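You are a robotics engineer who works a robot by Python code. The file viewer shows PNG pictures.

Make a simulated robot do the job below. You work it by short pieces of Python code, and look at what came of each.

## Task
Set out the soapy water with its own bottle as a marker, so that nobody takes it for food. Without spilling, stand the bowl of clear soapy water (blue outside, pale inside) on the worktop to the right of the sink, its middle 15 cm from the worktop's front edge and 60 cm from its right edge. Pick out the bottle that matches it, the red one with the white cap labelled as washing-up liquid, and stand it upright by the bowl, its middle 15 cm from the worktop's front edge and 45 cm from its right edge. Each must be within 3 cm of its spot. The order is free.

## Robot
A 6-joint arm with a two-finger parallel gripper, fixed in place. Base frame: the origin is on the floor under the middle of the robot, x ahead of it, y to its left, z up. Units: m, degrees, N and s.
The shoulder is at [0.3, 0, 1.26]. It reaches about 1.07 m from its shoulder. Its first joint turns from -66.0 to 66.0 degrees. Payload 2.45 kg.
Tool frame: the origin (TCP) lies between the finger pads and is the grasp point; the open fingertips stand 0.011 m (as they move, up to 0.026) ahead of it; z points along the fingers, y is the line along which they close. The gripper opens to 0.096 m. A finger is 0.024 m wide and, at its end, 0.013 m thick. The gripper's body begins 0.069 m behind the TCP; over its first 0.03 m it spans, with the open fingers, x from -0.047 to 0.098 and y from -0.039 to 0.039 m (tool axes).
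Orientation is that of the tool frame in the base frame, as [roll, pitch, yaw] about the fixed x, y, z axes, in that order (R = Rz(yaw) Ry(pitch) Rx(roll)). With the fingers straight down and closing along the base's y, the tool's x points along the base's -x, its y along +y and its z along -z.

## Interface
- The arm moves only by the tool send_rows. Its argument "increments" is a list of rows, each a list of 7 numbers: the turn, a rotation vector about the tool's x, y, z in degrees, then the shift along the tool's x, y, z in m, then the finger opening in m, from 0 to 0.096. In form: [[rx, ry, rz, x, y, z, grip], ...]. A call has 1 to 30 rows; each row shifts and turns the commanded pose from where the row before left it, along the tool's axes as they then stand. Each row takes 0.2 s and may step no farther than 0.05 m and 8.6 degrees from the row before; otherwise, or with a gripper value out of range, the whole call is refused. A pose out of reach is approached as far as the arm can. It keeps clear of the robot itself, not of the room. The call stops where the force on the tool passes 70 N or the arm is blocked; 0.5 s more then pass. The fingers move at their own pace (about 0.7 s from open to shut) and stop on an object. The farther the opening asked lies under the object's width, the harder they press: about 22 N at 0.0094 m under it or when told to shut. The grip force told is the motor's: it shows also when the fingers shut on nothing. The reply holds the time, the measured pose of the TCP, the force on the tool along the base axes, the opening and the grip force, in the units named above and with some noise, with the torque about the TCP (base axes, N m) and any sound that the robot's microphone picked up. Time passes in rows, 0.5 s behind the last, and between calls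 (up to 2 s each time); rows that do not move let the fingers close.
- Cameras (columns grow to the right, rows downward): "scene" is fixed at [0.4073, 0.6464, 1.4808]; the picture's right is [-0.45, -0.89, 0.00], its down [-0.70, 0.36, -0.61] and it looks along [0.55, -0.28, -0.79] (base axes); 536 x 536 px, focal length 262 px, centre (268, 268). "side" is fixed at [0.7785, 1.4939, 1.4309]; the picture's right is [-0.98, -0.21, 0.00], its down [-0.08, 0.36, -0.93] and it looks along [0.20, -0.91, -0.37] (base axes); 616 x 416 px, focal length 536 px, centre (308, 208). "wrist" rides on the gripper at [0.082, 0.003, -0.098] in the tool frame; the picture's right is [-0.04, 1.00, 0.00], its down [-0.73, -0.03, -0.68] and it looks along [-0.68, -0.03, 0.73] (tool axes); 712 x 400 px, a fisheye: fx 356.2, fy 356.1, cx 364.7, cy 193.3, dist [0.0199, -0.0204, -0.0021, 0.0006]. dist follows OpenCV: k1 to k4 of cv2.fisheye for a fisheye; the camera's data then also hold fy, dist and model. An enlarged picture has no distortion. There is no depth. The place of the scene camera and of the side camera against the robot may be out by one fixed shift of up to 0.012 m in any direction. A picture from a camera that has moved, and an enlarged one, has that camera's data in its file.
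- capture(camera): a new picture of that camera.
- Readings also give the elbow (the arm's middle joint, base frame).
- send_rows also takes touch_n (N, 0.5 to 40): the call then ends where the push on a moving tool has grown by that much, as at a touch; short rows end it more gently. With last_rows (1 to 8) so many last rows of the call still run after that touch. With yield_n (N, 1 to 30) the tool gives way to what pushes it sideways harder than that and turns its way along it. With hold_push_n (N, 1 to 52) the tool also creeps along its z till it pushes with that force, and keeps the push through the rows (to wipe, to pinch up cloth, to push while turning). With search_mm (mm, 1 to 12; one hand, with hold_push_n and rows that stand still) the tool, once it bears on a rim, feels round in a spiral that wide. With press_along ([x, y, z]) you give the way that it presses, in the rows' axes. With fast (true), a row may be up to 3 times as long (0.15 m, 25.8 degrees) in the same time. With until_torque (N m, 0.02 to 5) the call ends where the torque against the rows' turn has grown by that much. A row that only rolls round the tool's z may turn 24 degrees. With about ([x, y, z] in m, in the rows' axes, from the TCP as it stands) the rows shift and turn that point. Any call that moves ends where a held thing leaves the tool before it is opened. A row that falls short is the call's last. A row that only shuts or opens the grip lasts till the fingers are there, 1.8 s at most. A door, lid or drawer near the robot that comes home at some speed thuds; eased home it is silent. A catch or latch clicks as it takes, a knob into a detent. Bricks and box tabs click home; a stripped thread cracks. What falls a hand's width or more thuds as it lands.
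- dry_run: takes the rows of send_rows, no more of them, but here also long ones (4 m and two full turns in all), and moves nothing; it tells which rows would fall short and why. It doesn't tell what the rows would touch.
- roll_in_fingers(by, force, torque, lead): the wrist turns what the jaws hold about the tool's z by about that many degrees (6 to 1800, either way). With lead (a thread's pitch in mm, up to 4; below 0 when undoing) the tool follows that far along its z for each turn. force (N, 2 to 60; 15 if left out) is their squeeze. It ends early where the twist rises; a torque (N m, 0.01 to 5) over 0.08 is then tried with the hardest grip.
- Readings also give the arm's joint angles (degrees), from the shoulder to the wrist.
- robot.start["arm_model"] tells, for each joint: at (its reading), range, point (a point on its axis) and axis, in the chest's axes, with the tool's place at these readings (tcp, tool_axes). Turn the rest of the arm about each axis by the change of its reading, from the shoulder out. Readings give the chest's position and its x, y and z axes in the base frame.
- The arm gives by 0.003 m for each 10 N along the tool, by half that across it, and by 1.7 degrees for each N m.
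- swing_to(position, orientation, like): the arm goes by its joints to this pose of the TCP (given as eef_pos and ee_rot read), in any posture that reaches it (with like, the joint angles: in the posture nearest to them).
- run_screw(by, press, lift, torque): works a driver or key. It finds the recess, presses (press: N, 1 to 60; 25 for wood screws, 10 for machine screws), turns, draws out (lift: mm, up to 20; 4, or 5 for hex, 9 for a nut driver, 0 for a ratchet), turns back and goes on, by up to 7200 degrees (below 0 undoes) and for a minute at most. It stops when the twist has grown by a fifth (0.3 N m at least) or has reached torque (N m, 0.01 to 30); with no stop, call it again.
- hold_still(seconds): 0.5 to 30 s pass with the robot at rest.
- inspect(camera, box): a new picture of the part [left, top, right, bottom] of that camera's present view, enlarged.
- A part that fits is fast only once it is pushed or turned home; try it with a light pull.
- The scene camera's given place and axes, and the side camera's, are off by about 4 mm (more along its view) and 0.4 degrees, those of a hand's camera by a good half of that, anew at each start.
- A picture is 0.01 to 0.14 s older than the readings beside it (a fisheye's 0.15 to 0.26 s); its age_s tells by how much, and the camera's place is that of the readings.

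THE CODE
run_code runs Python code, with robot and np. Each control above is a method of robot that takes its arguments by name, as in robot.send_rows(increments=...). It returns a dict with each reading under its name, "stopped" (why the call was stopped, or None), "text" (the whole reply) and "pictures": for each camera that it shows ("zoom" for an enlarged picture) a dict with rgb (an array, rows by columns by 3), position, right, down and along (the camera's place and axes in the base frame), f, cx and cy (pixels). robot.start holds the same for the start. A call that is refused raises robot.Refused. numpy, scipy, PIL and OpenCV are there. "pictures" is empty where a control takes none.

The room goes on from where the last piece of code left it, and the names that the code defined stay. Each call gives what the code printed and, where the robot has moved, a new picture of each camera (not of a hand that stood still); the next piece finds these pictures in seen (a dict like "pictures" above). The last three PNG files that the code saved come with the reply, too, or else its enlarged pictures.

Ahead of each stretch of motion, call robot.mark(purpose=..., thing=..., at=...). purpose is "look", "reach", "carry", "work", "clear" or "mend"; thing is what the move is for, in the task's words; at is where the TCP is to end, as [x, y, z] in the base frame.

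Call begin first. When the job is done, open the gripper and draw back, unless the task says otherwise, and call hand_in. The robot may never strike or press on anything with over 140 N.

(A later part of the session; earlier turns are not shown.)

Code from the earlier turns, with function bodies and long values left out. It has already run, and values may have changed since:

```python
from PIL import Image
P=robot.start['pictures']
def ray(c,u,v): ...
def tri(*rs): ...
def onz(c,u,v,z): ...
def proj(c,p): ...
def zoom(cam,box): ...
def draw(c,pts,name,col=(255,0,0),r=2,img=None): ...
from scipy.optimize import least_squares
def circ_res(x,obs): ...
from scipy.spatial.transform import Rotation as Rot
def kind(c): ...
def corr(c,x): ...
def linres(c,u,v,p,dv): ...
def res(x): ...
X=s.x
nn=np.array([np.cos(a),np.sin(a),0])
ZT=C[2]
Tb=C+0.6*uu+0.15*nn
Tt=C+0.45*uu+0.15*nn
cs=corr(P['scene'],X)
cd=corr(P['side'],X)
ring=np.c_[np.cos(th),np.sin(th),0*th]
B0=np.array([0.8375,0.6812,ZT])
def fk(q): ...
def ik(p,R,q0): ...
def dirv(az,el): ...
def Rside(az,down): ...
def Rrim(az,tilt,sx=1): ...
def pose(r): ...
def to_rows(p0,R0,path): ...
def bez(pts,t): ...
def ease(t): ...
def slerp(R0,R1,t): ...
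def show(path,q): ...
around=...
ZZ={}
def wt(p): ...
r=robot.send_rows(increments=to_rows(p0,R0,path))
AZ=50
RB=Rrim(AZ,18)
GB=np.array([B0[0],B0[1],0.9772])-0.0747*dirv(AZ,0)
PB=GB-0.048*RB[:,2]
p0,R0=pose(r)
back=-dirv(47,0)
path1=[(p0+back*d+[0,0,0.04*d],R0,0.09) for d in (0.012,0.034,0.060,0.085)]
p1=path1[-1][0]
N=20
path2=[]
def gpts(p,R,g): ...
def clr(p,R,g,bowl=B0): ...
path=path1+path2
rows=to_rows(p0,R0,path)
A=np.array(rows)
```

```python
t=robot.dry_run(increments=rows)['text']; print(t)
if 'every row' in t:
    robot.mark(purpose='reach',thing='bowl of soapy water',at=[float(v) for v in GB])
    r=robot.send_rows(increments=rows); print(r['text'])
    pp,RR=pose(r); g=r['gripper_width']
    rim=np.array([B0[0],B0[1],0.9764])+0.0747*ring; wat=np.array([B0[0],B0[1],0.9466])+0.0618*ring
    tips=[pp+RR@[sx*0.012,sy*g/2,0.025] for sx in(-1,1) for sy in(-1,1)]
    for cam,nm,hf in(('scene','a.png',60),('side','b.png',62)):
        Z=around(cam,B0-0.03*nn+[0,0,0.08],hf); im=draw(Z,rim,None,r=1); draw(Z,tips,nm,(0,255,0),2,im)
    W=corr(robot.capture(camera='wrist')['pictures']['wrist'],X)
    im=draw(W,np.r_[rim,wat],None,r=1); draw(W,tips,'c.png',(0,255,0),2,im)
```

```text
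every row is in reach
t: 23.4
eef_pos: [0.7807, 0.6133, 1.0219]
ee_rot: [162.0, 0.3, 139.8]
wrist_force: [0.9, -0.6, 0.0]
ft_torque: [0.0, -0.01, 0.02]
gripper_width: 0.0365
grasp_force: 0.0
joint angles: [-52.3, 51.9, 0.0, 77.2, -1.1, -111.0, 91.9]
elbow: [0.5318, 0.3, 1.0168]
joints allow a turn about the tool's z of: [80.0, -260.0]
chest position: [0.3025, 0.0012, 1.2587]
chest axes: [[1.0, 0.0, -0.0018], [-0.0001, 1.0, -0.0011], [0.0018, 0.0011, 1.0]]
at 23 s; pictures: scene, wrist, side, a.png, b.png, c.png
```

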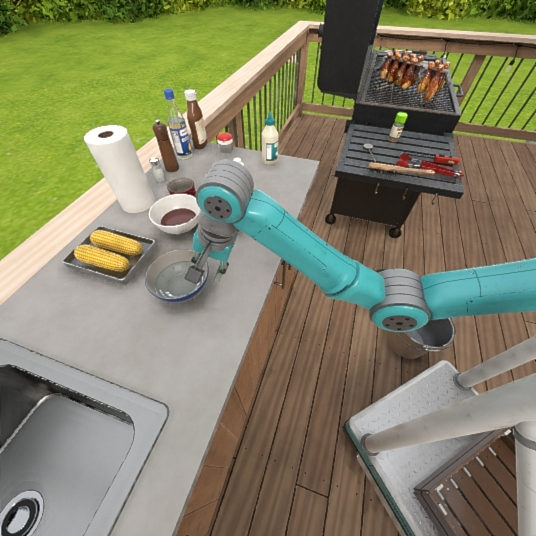

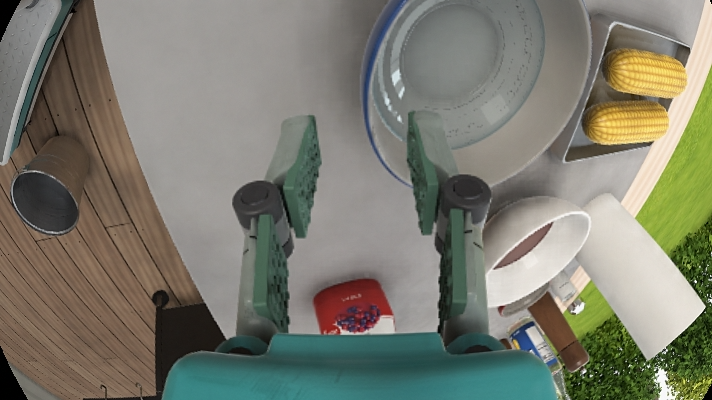

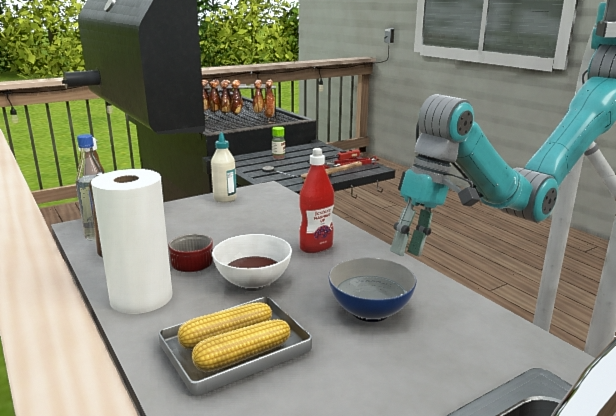

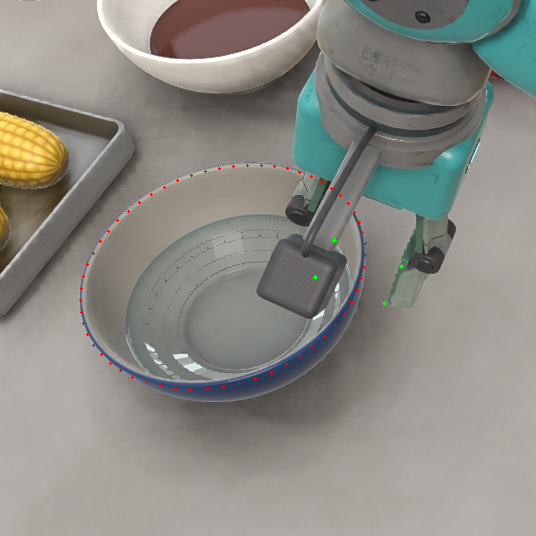

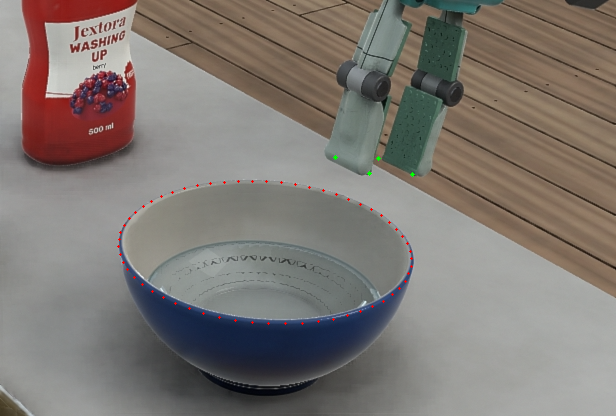

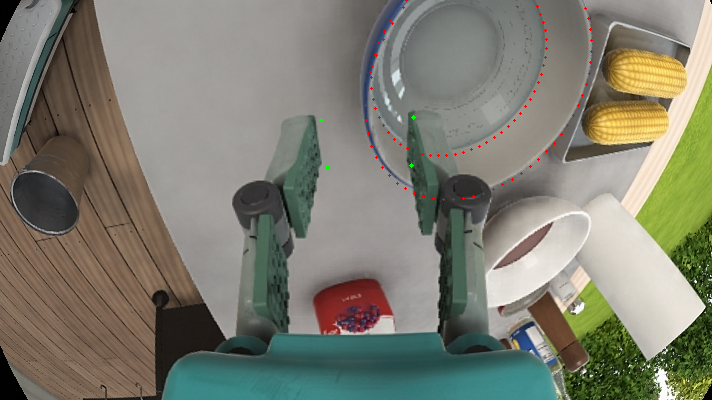

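```python
p0,R0=pose(r); N=5
path=[(p0+(GB-p0)*ease(i/N),slerp(R0,RB,i/N),0.036 if i<3 else 0.024) for i in range(1,N+1)]
rows=to_rows(p0,R0,path)+[[0,0,0,0,0,0,0.013],[0,0,0,0,0,0,0.0],[0,0,0,0,0,0,0.0]]
r=robot.send_rows(increments=rows); print(GB,r['text'])
def look_bowl(Bc,dz=0):
    rim=np.array([Bc[0],Bc[1],0.9764+dz])+0.0747*ring
    for cam,nm,hf in(('scene','a.png',50),('side','b.png',48)):
        Z=around(cam,Bc+[0,0,0.05+dz],hf); ZZ[cam]=Z; draw(Z,rim,nm,r=1)
look_bowl(B0)
```

```text
[0.7895 0.624  0.9772] t: 25.7
eef_pos: [0.7895, 0.6233, 0.9773]
ee_rot: [162.1, -0.3, 140.3]
wrist_force: [-1.5, -0.8, -0.8]
mean force: [-0.83, -0.34, 0.08]
ft_torque: [0.03, -0.04, 0.01]
gripper_width: 0.0111
grasp_force: 21.9
joint angles: [-52.1, 50.4, 0.0, 72.8, -0.3, -105.3, 91.7]
elbow: [0.5251, 0.2911, 1.0066]
joints allow a turn about the tool's z of: [80.0, -260.0]
chest position: [0.3025, 0.0012, 1.2587]
chest axes: [[1.0, 0.0, -0.0018], [0.0, 1.0, -0.0011], [0.0018, 0.0011, 1.0]]
at 26 s; pictures: scene, wrist, side, a.png, b.png
```

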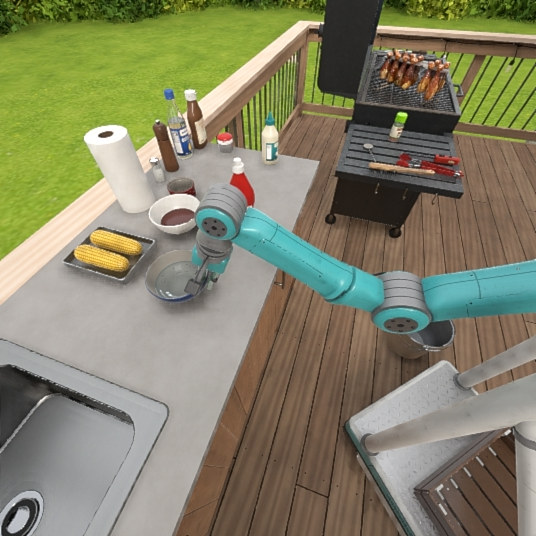

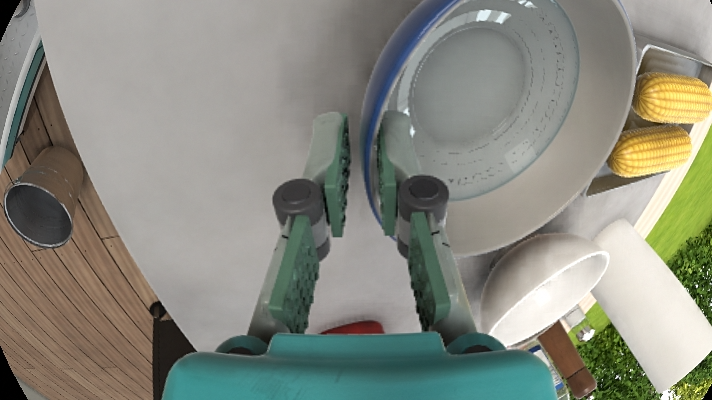

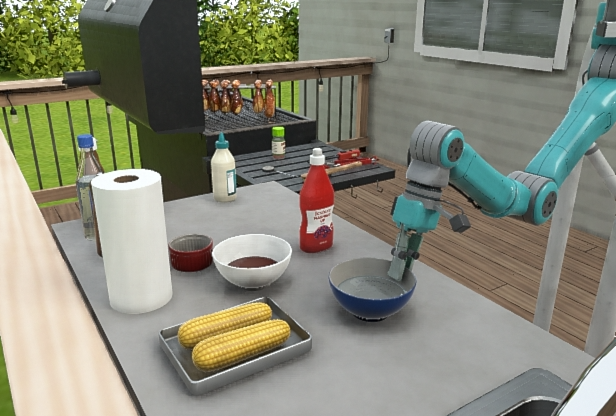

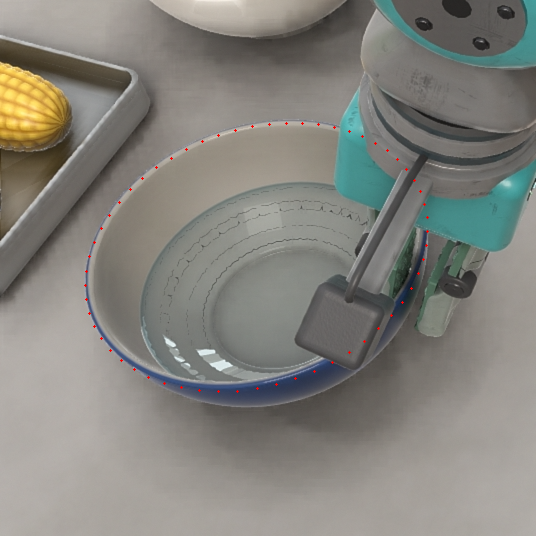

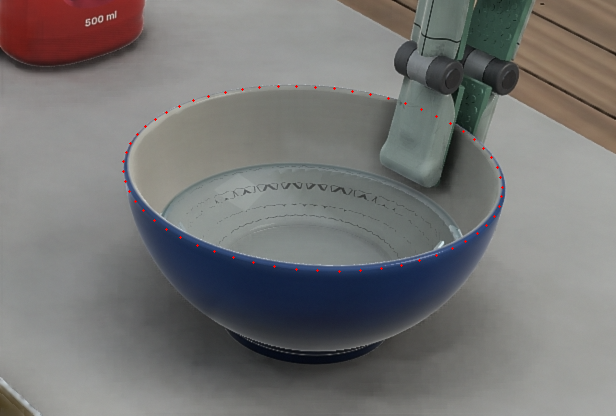

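```python
pg,Rg=pose(r); dB=Tb-B0; dB[2]=0; GBT=pg+dB
Wg=seen['wrist']
robot.mark(purpose='carry',thing='bowl of soapy water',at=[float(v) for v in GBT])
N=6
path=[(pg+[0,0,0.016*ease(i/N)],Rg,0.0) for i in range(1,N+1)]
r=robot.send_rows(increments=to_rows(pg,Rg,path)); print(r['text'])
look_bowl(B0,r['eef_pos'][2]-pg[2])
```

```text
t: 27.4
eef_pos: [0.7883, 0.624, 0.9933]
ee_rot: [162.4, -0.3, 140.3]
wrist_force: [0.6, 0.0, -5.9]
ft_torque: [-0.34, 0.28, 0.0]
gripper_width: 0.0111
grasp_force: 21.3
joint angles: [-52.1, 51.6, 0.0, 73.2, -0.3, -107.0, 91.6]
elbow: [0.5288, 0.2926, 1.0131]
joints allow a turn about the tool's z of: [80.0, -260.0]
chest position: [0.3031, 0.0021, 1.2584]
chest axes: [[1.0, 0.0, -0.002], [0.0, 1.0, -0.0013], [0.002, 0.0013, 1.0]]
at 27 s; pictures: scene, wrist, side, a.png, b.png
```

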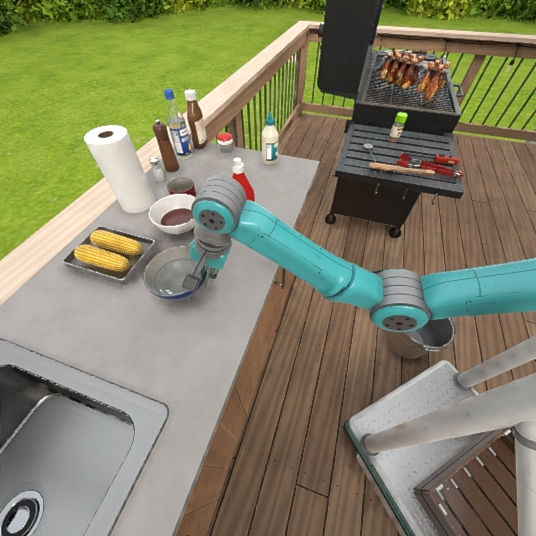

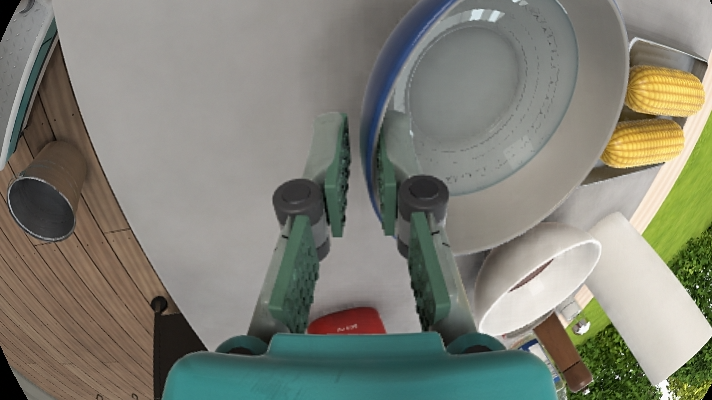

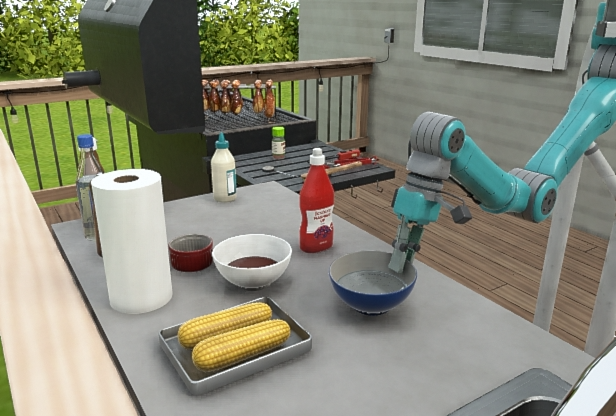

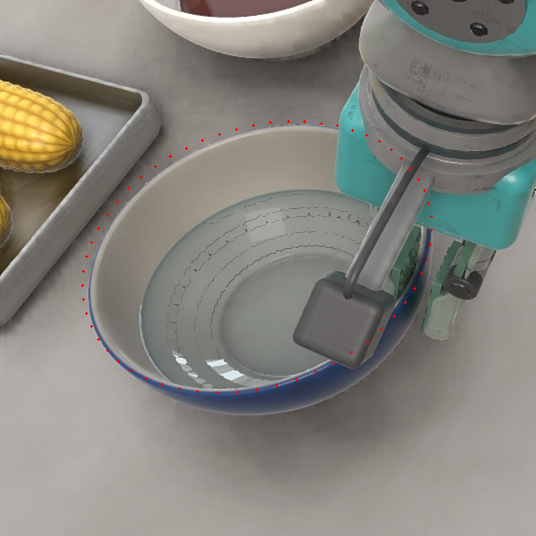

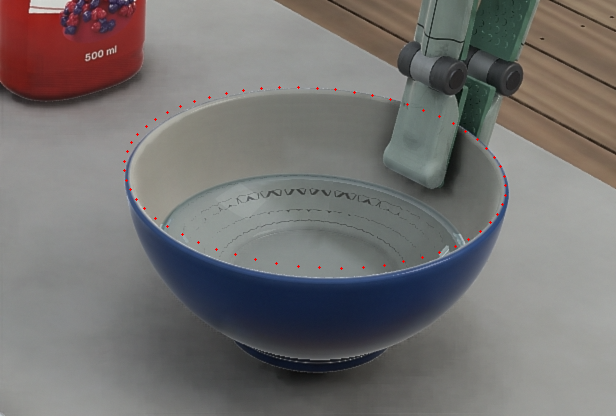

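```python
p0,R0=pose(r)
RL=Rot.from_rotvec(-np.radians(2.3)*dirv(AZ+90,0)).as_matrix()@R0
print(np.degrees(np.arccos(-RL[2,2])))
def mj(t): t=np.clip(t,0,1); return t**3*(10-15*t+6*t*t)
E=GBT+[0,0,0.008]; N=16
path=[(bez([p0,p0+0.33*dB+[0,0,0.004],E-0.25*dB+[0,0,0.012],E],mj(i/N)),slerp(R0,RL,ease(i/8)),0.0) for i in range(1,N+1)]
rows=to_rows(p0,R0,path); print(min(clr(*x)[0] for x in path))
t=robot.dry_run(increments=rows)['text']; print(t)
if 'every row' in t and np.degrees(np.arccos(-RL[2,2]))>19:
    r=robot.send_rows(increments=rows); print(E,r['text'])
    look_bowl(Tb,r['eef_pos'][2]-pg[2])
```

```text
19.90199300684113
0.07657489686169652
every row is in reach
[0.8294 0.499  0.9853] t: 30.6
eef_pos: [0.8276, 0.4987, 0.9845]
ee_rot: [159.9, 0.0, 140.0]
wrist_force: [-0.7, 0.5, -4.8]
ft_torque: [-0.32, 0.28, 0.02]
gripper_width: 0.0111
grasp_force: 22.2
joint angles: [-42.6, 42.3, 0.0, 90.2, 2.9, -112.5, 84.1]
elbow: [0.5424, 0.2233, 0.9564]
joints allow a turn about the tool's z of: [80.0, -250.0]
chest position: [0.3031, 0.0018, 1.2584]
chest axes: [[1.0, 0.0, -0.002], [0.0, 1.0, -0.001], [0.002, 0.001, 1.0]]
at 31 s; pictures: scene, wrist, side, a.png, b.png
```

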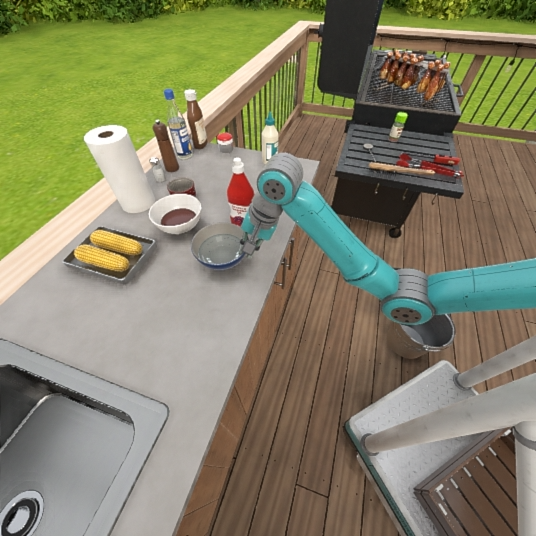

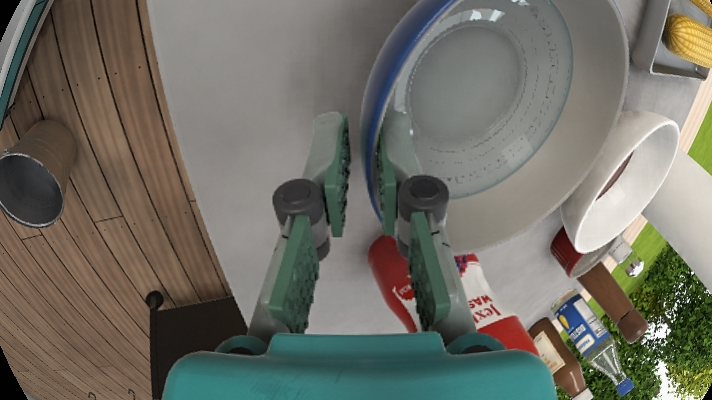

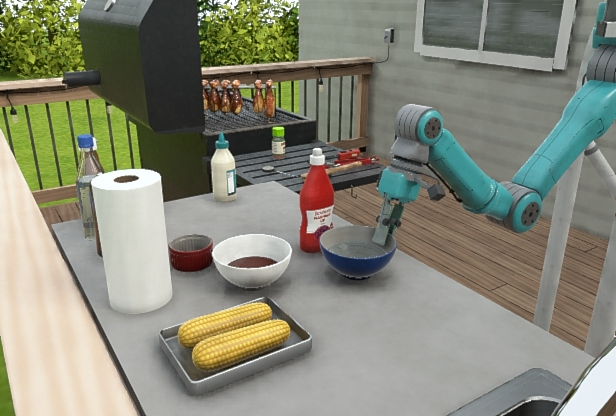

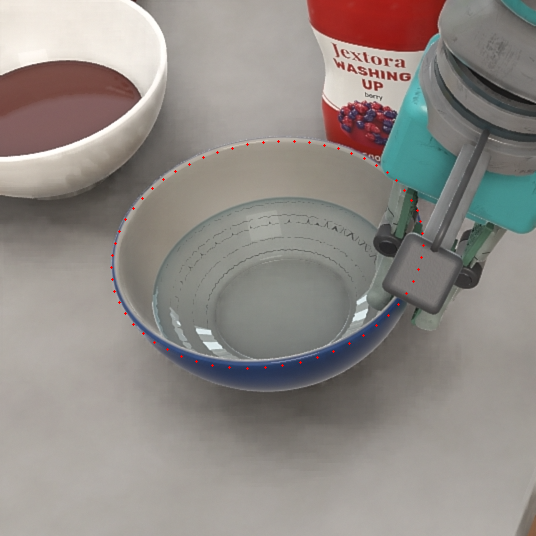

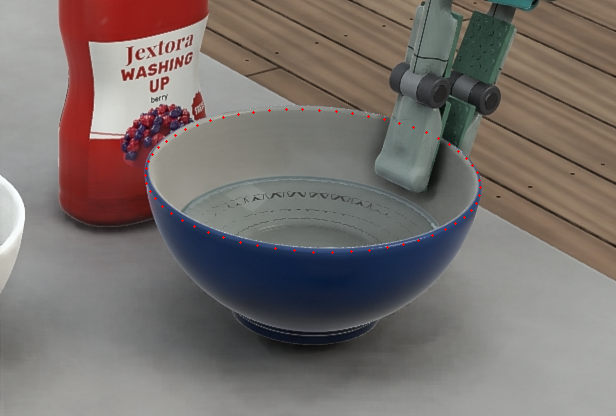

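```python
p0,R0=pose(r)
path=[(p0+[0,0,-d],R0,0.0) for d in (0.002,0.0045,0.006,0.0072,0.0082,0.0092,0.0102)]
r=robot.send_rows(increments=to_rows(p0,R0,path),touch_n=3.5); print(r['text'])
look_bowl(Tb)
```

```text
t: 32.6
eef_pos: [0.8292, 0.4985, 0.9772]
ee_rot: [159.9, -0.1, 140.0]
wrist_force: [0.2, -0.6, -4.3]
ft_torque: [-0.22, 0.28, 0.05]
gripper_width: 0.0111
grasp_force: 21.9
joint angles: [-42.5, 41.6, 0.0, 90.2, 3.0, -111.7, 84.1]
elbow: [0.5423, 0.2209, 0.9527]
joints allow a turn about the tool's z of: [80.0, -250.0]
chest position: [0.303, 0.0017, 1.2584]
chest axes: [[1.0, 0.0, -0.0019], [0.0, 1.0, -0.001], [0.0019, 0.001, 1.0]]
stopped in row 7: the force on the tool changed by as much as was asked; the commanded pose now lies on the row's line, as far along as the tool got
at 33 s; pictures: scene, wrist, side, a.png, b.png
```

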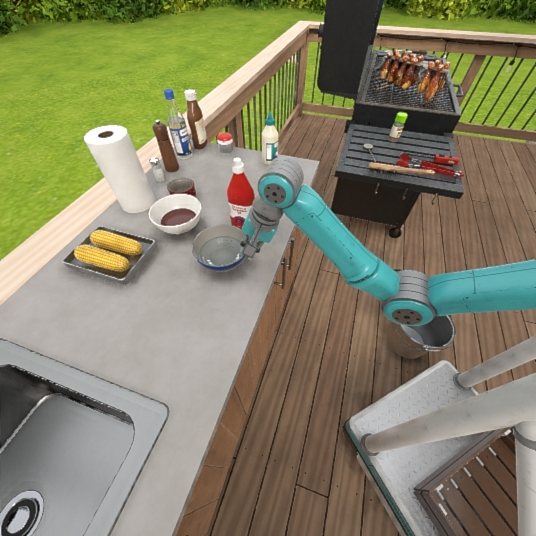

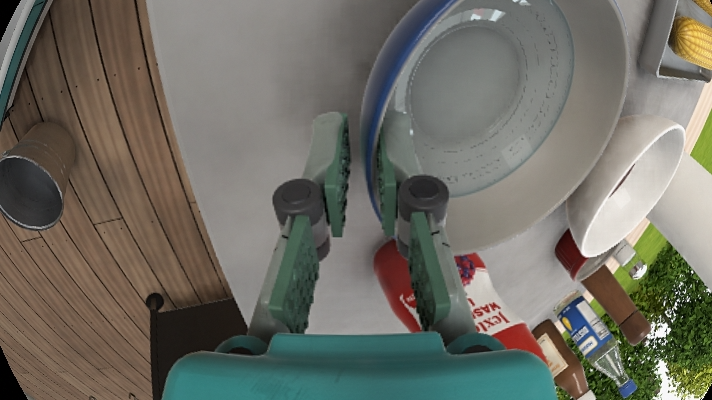

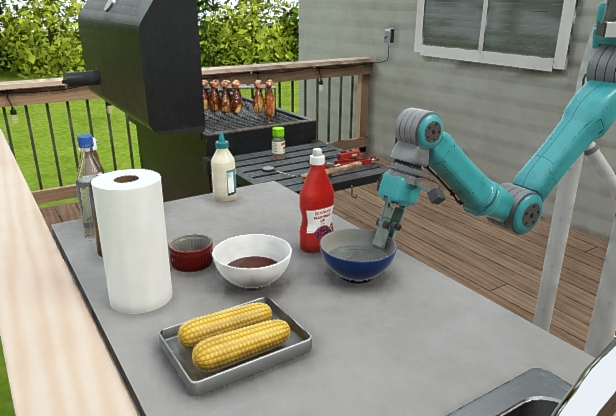

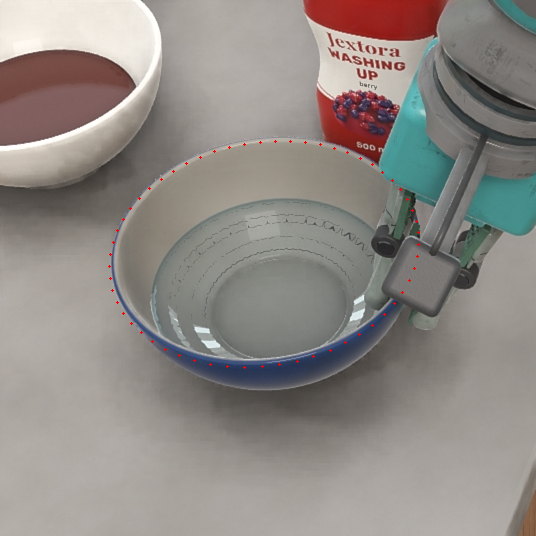

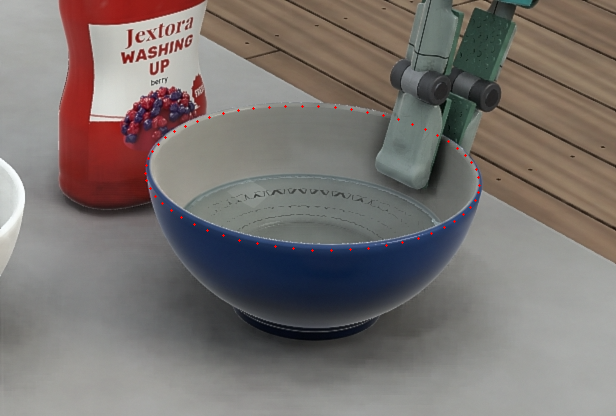

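```python
p0,R0=pose(r)
RE=Rrim(AZ,44); E=p0+[0,0,0.10]-0.085*dirv(AZ,0); N=12
pa=[(p0+[0,0,-0.0007],R0,0.0),(p0+[0,0,-0.0007],R0,0.016),(p0+[0,0,-0.0007],R0,0.036)]
pb=[(bez([p0,p0-0.07*R0[:,2],E+0.03*dirv(AZ,0),E],ease(i/N)),slerp(R0,RE,ease(i/N)),0.036 if i<7 else 0.096) for i in range(1,N+1)]
show(pb,r['joint angles']); print(np.array([clr(*x,bowl=Tb) for x in pb]).T)
t=robot.dry_run(increments=to_rows(p0,R0,pa+pb))['text']; print(t)
if 'every row' in t:
    robot.mark(purpose='clear',thing='bowl of soapy water',at=[float(v) for v in E])
    r=robot.send_rows(increments=to_rows(p0,R0,pa+pb)); print(r['text'])
    look_bowl(Tb)
```

```text
[0.8283 0.4974 0.981 ] [ -42.   42.    0.   90.    3. -112.   84.] 0.0000 clr 0.036
[0.8257 0.4943 0.9913] [ -42.   41.    0.   92.    3. -112.   84.] 0.0000 clr 0.046
[0.8217 0.4895 1.0057] [ -42.   41.    0.   95.    4. -113.   84.] 0.0000 clr 0.060
[0.8164 0.4832 1.0219] [ -42.   41.    0.   99.    4. -113.   84.] 0.0000 clr 0.075
[0.8102 0.4758 1.0379] [ -42.   40.    0.  103.    4. -113.   85.] 0.0000 clr 0.090
[0.8033 0.4676 1.0519] [ -41.   39.    0.  106.    5. -113.   85.] 0.0000 clr 0.103
[0.7963 0.4593 1.0628] [ -41.   38.    0.  110.    6. -113.   85.] 0.0000 clr 0.097
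[0.7896 0.4513 1.0703] [ -41.   36.    0.  113.    6. -112.   85.] 0.0000 clr 0.102
[0.7836 0.4442 1.0747] [ -40.   35.    0.  116.    7. -111.   85.] 0.0000 clr 0.105
[0.7789 0.4385 1.0766] [ -40.   33.    0.  119.    7. -110.   85.] 0.0000 clr 0.191
[0.7757 0.4347 1.0772] [ -40.   32.    0.  120.    7. -109.   85.] 0.0000 clr 0.193
[0.7746 0.4334 1.0772] [ -40.   32.    0.  120.    7. -109.   85.] 0.0000 clr 0.193
[[0.0776 0.0796 0.0834 0.0891 0.0968 0.1063 0.1149 0.1185 0.1225 0.1261
  0.1287 0.1296]
 [0.0244 0.017  0.0169 0.0303 0.0469 0.0628 0.0969 0.1072 0.1153 0.121
  0.1245 0.1256]]
every row is in reach
t: 36.7
eef_pos: [0.7733, 0.4319, 1.077]
ee_rot: [135.8, 0.0, 140.1]
wrist_force: [-0.2, -0.3, 0.5]
ft_torque: [0.03, -0.02, 0.01]
gripper_width: 0.0959
grasp_force: 0.0
joint angles: [-40.1, 32.0, 0.0, 121.0, 7.2, -109.0, 85.2]
elbow: [0.5052, 0.173, 0.9066]
joints allow a turn about the tool's z of: [80.0, -250.0]
chest position: [0.303, 0.0015, 1.2581]
chest axes: [[1.0, 0.0, -0.0018], [0.0, 1.0, -0.0007], [0.0018, 0.0007, 1.0]]
at 37 s; pictures: scene, wrist, side, a.png, b.png
```

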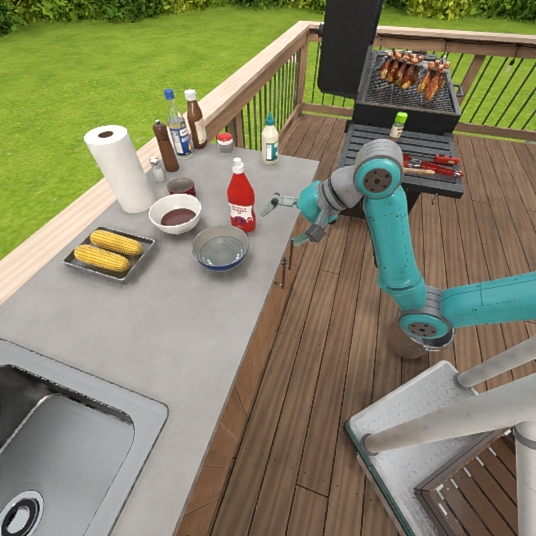

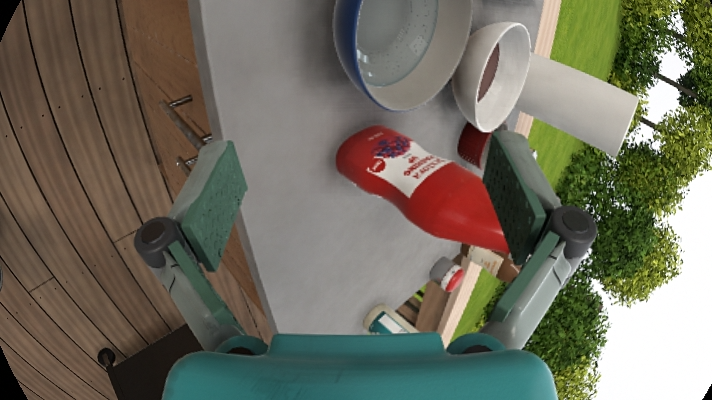

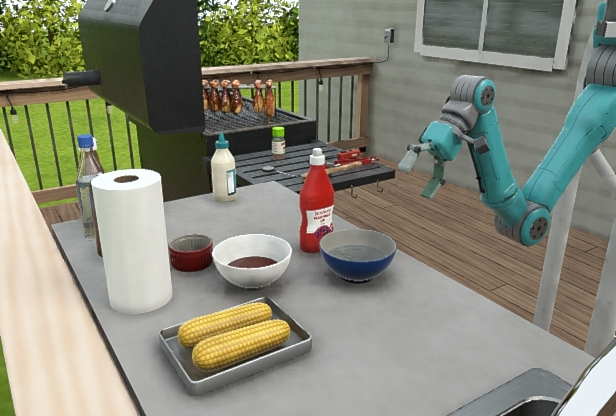

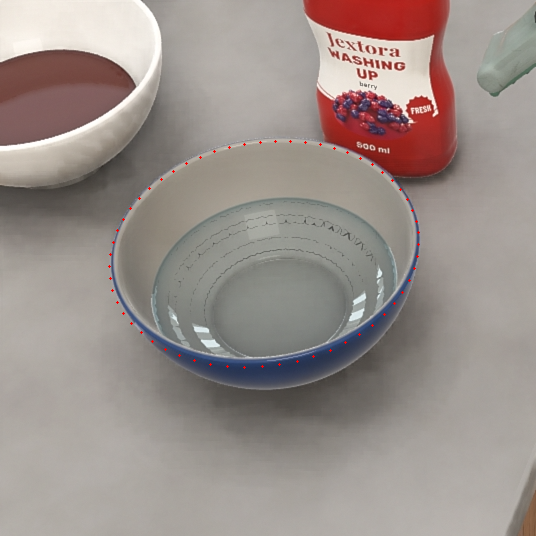

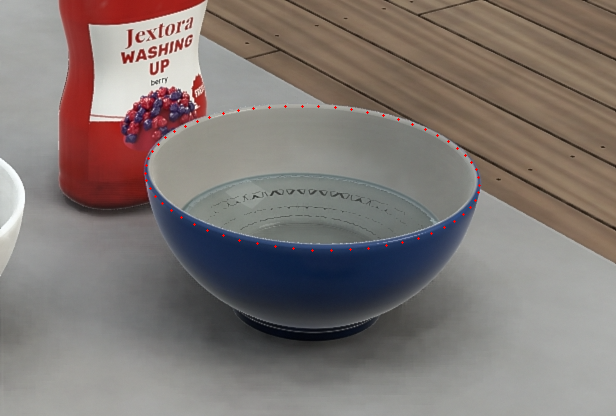

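```python
A_,B_=ZZ['scene'],ZZ['side']
sb=least_squares(circ_res,[0.88,0.55,0.97,0.075],args=([(A_,[(112,265),(135,203),(200,154),(290,138),(370,163),(419,235),(380,318),(260,364),(150,336)]),(B_,[(145,170),(185,125),(300,104),(420,125),(480,180),(430,231),(320,248),(200,226)])],))
print('bowl',wt(sb.x[:3]),sb.x[3])
sw=least_squares(circ_res,[0.88,0.55,0.95,0.06],args=([(A_,[(151,295),(180,238),(230,206),(290,197),(350,211),(396,265)]),(B_,[(181,208),(230,182),(305,173),(380,185),(437,222)])],))
print('water',wt(sw.x[:3]),sw.x[3],'was',0.9466-ZT,0.0618)
print('bottle top',wt(tri(ray(cs,237.5,159.5),ray(cd,317,149.5))[0]),'label',wt(tri(ray(A_,373,147),ray(cd,323.5,242))[0]))
d=np.abs(seen['scene']['rgb'].astype(int)-P['scene']['rgb']).max(2); Image.fromarray(np.clip(d*3,0,255).astype('uint8')).save('a.png')
```

```text
bowl [0.5991 0.1496 0.068 ] 0.07470157367285356
water [0.5985 0.1501 0.0375] 0.061859208651197255 was 0.03777209707522655 0.0618
bottle top [0.4504 0.1474 0.224 ] label [0.4777 0.1469 0.0247]
at 37 s; pictures: a.png
```

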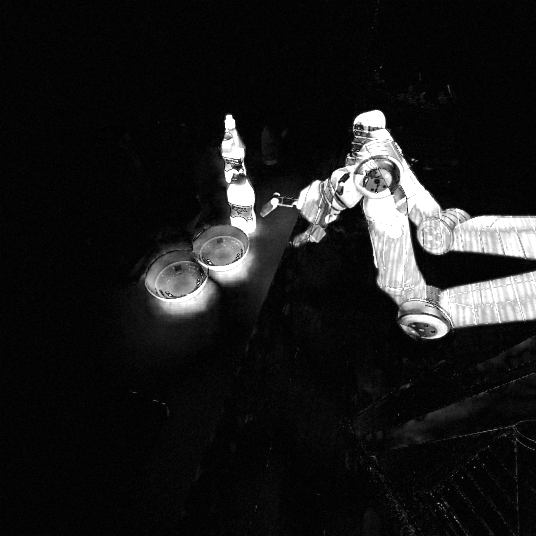

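Request:
hand_in()

```text
Handed in.
```

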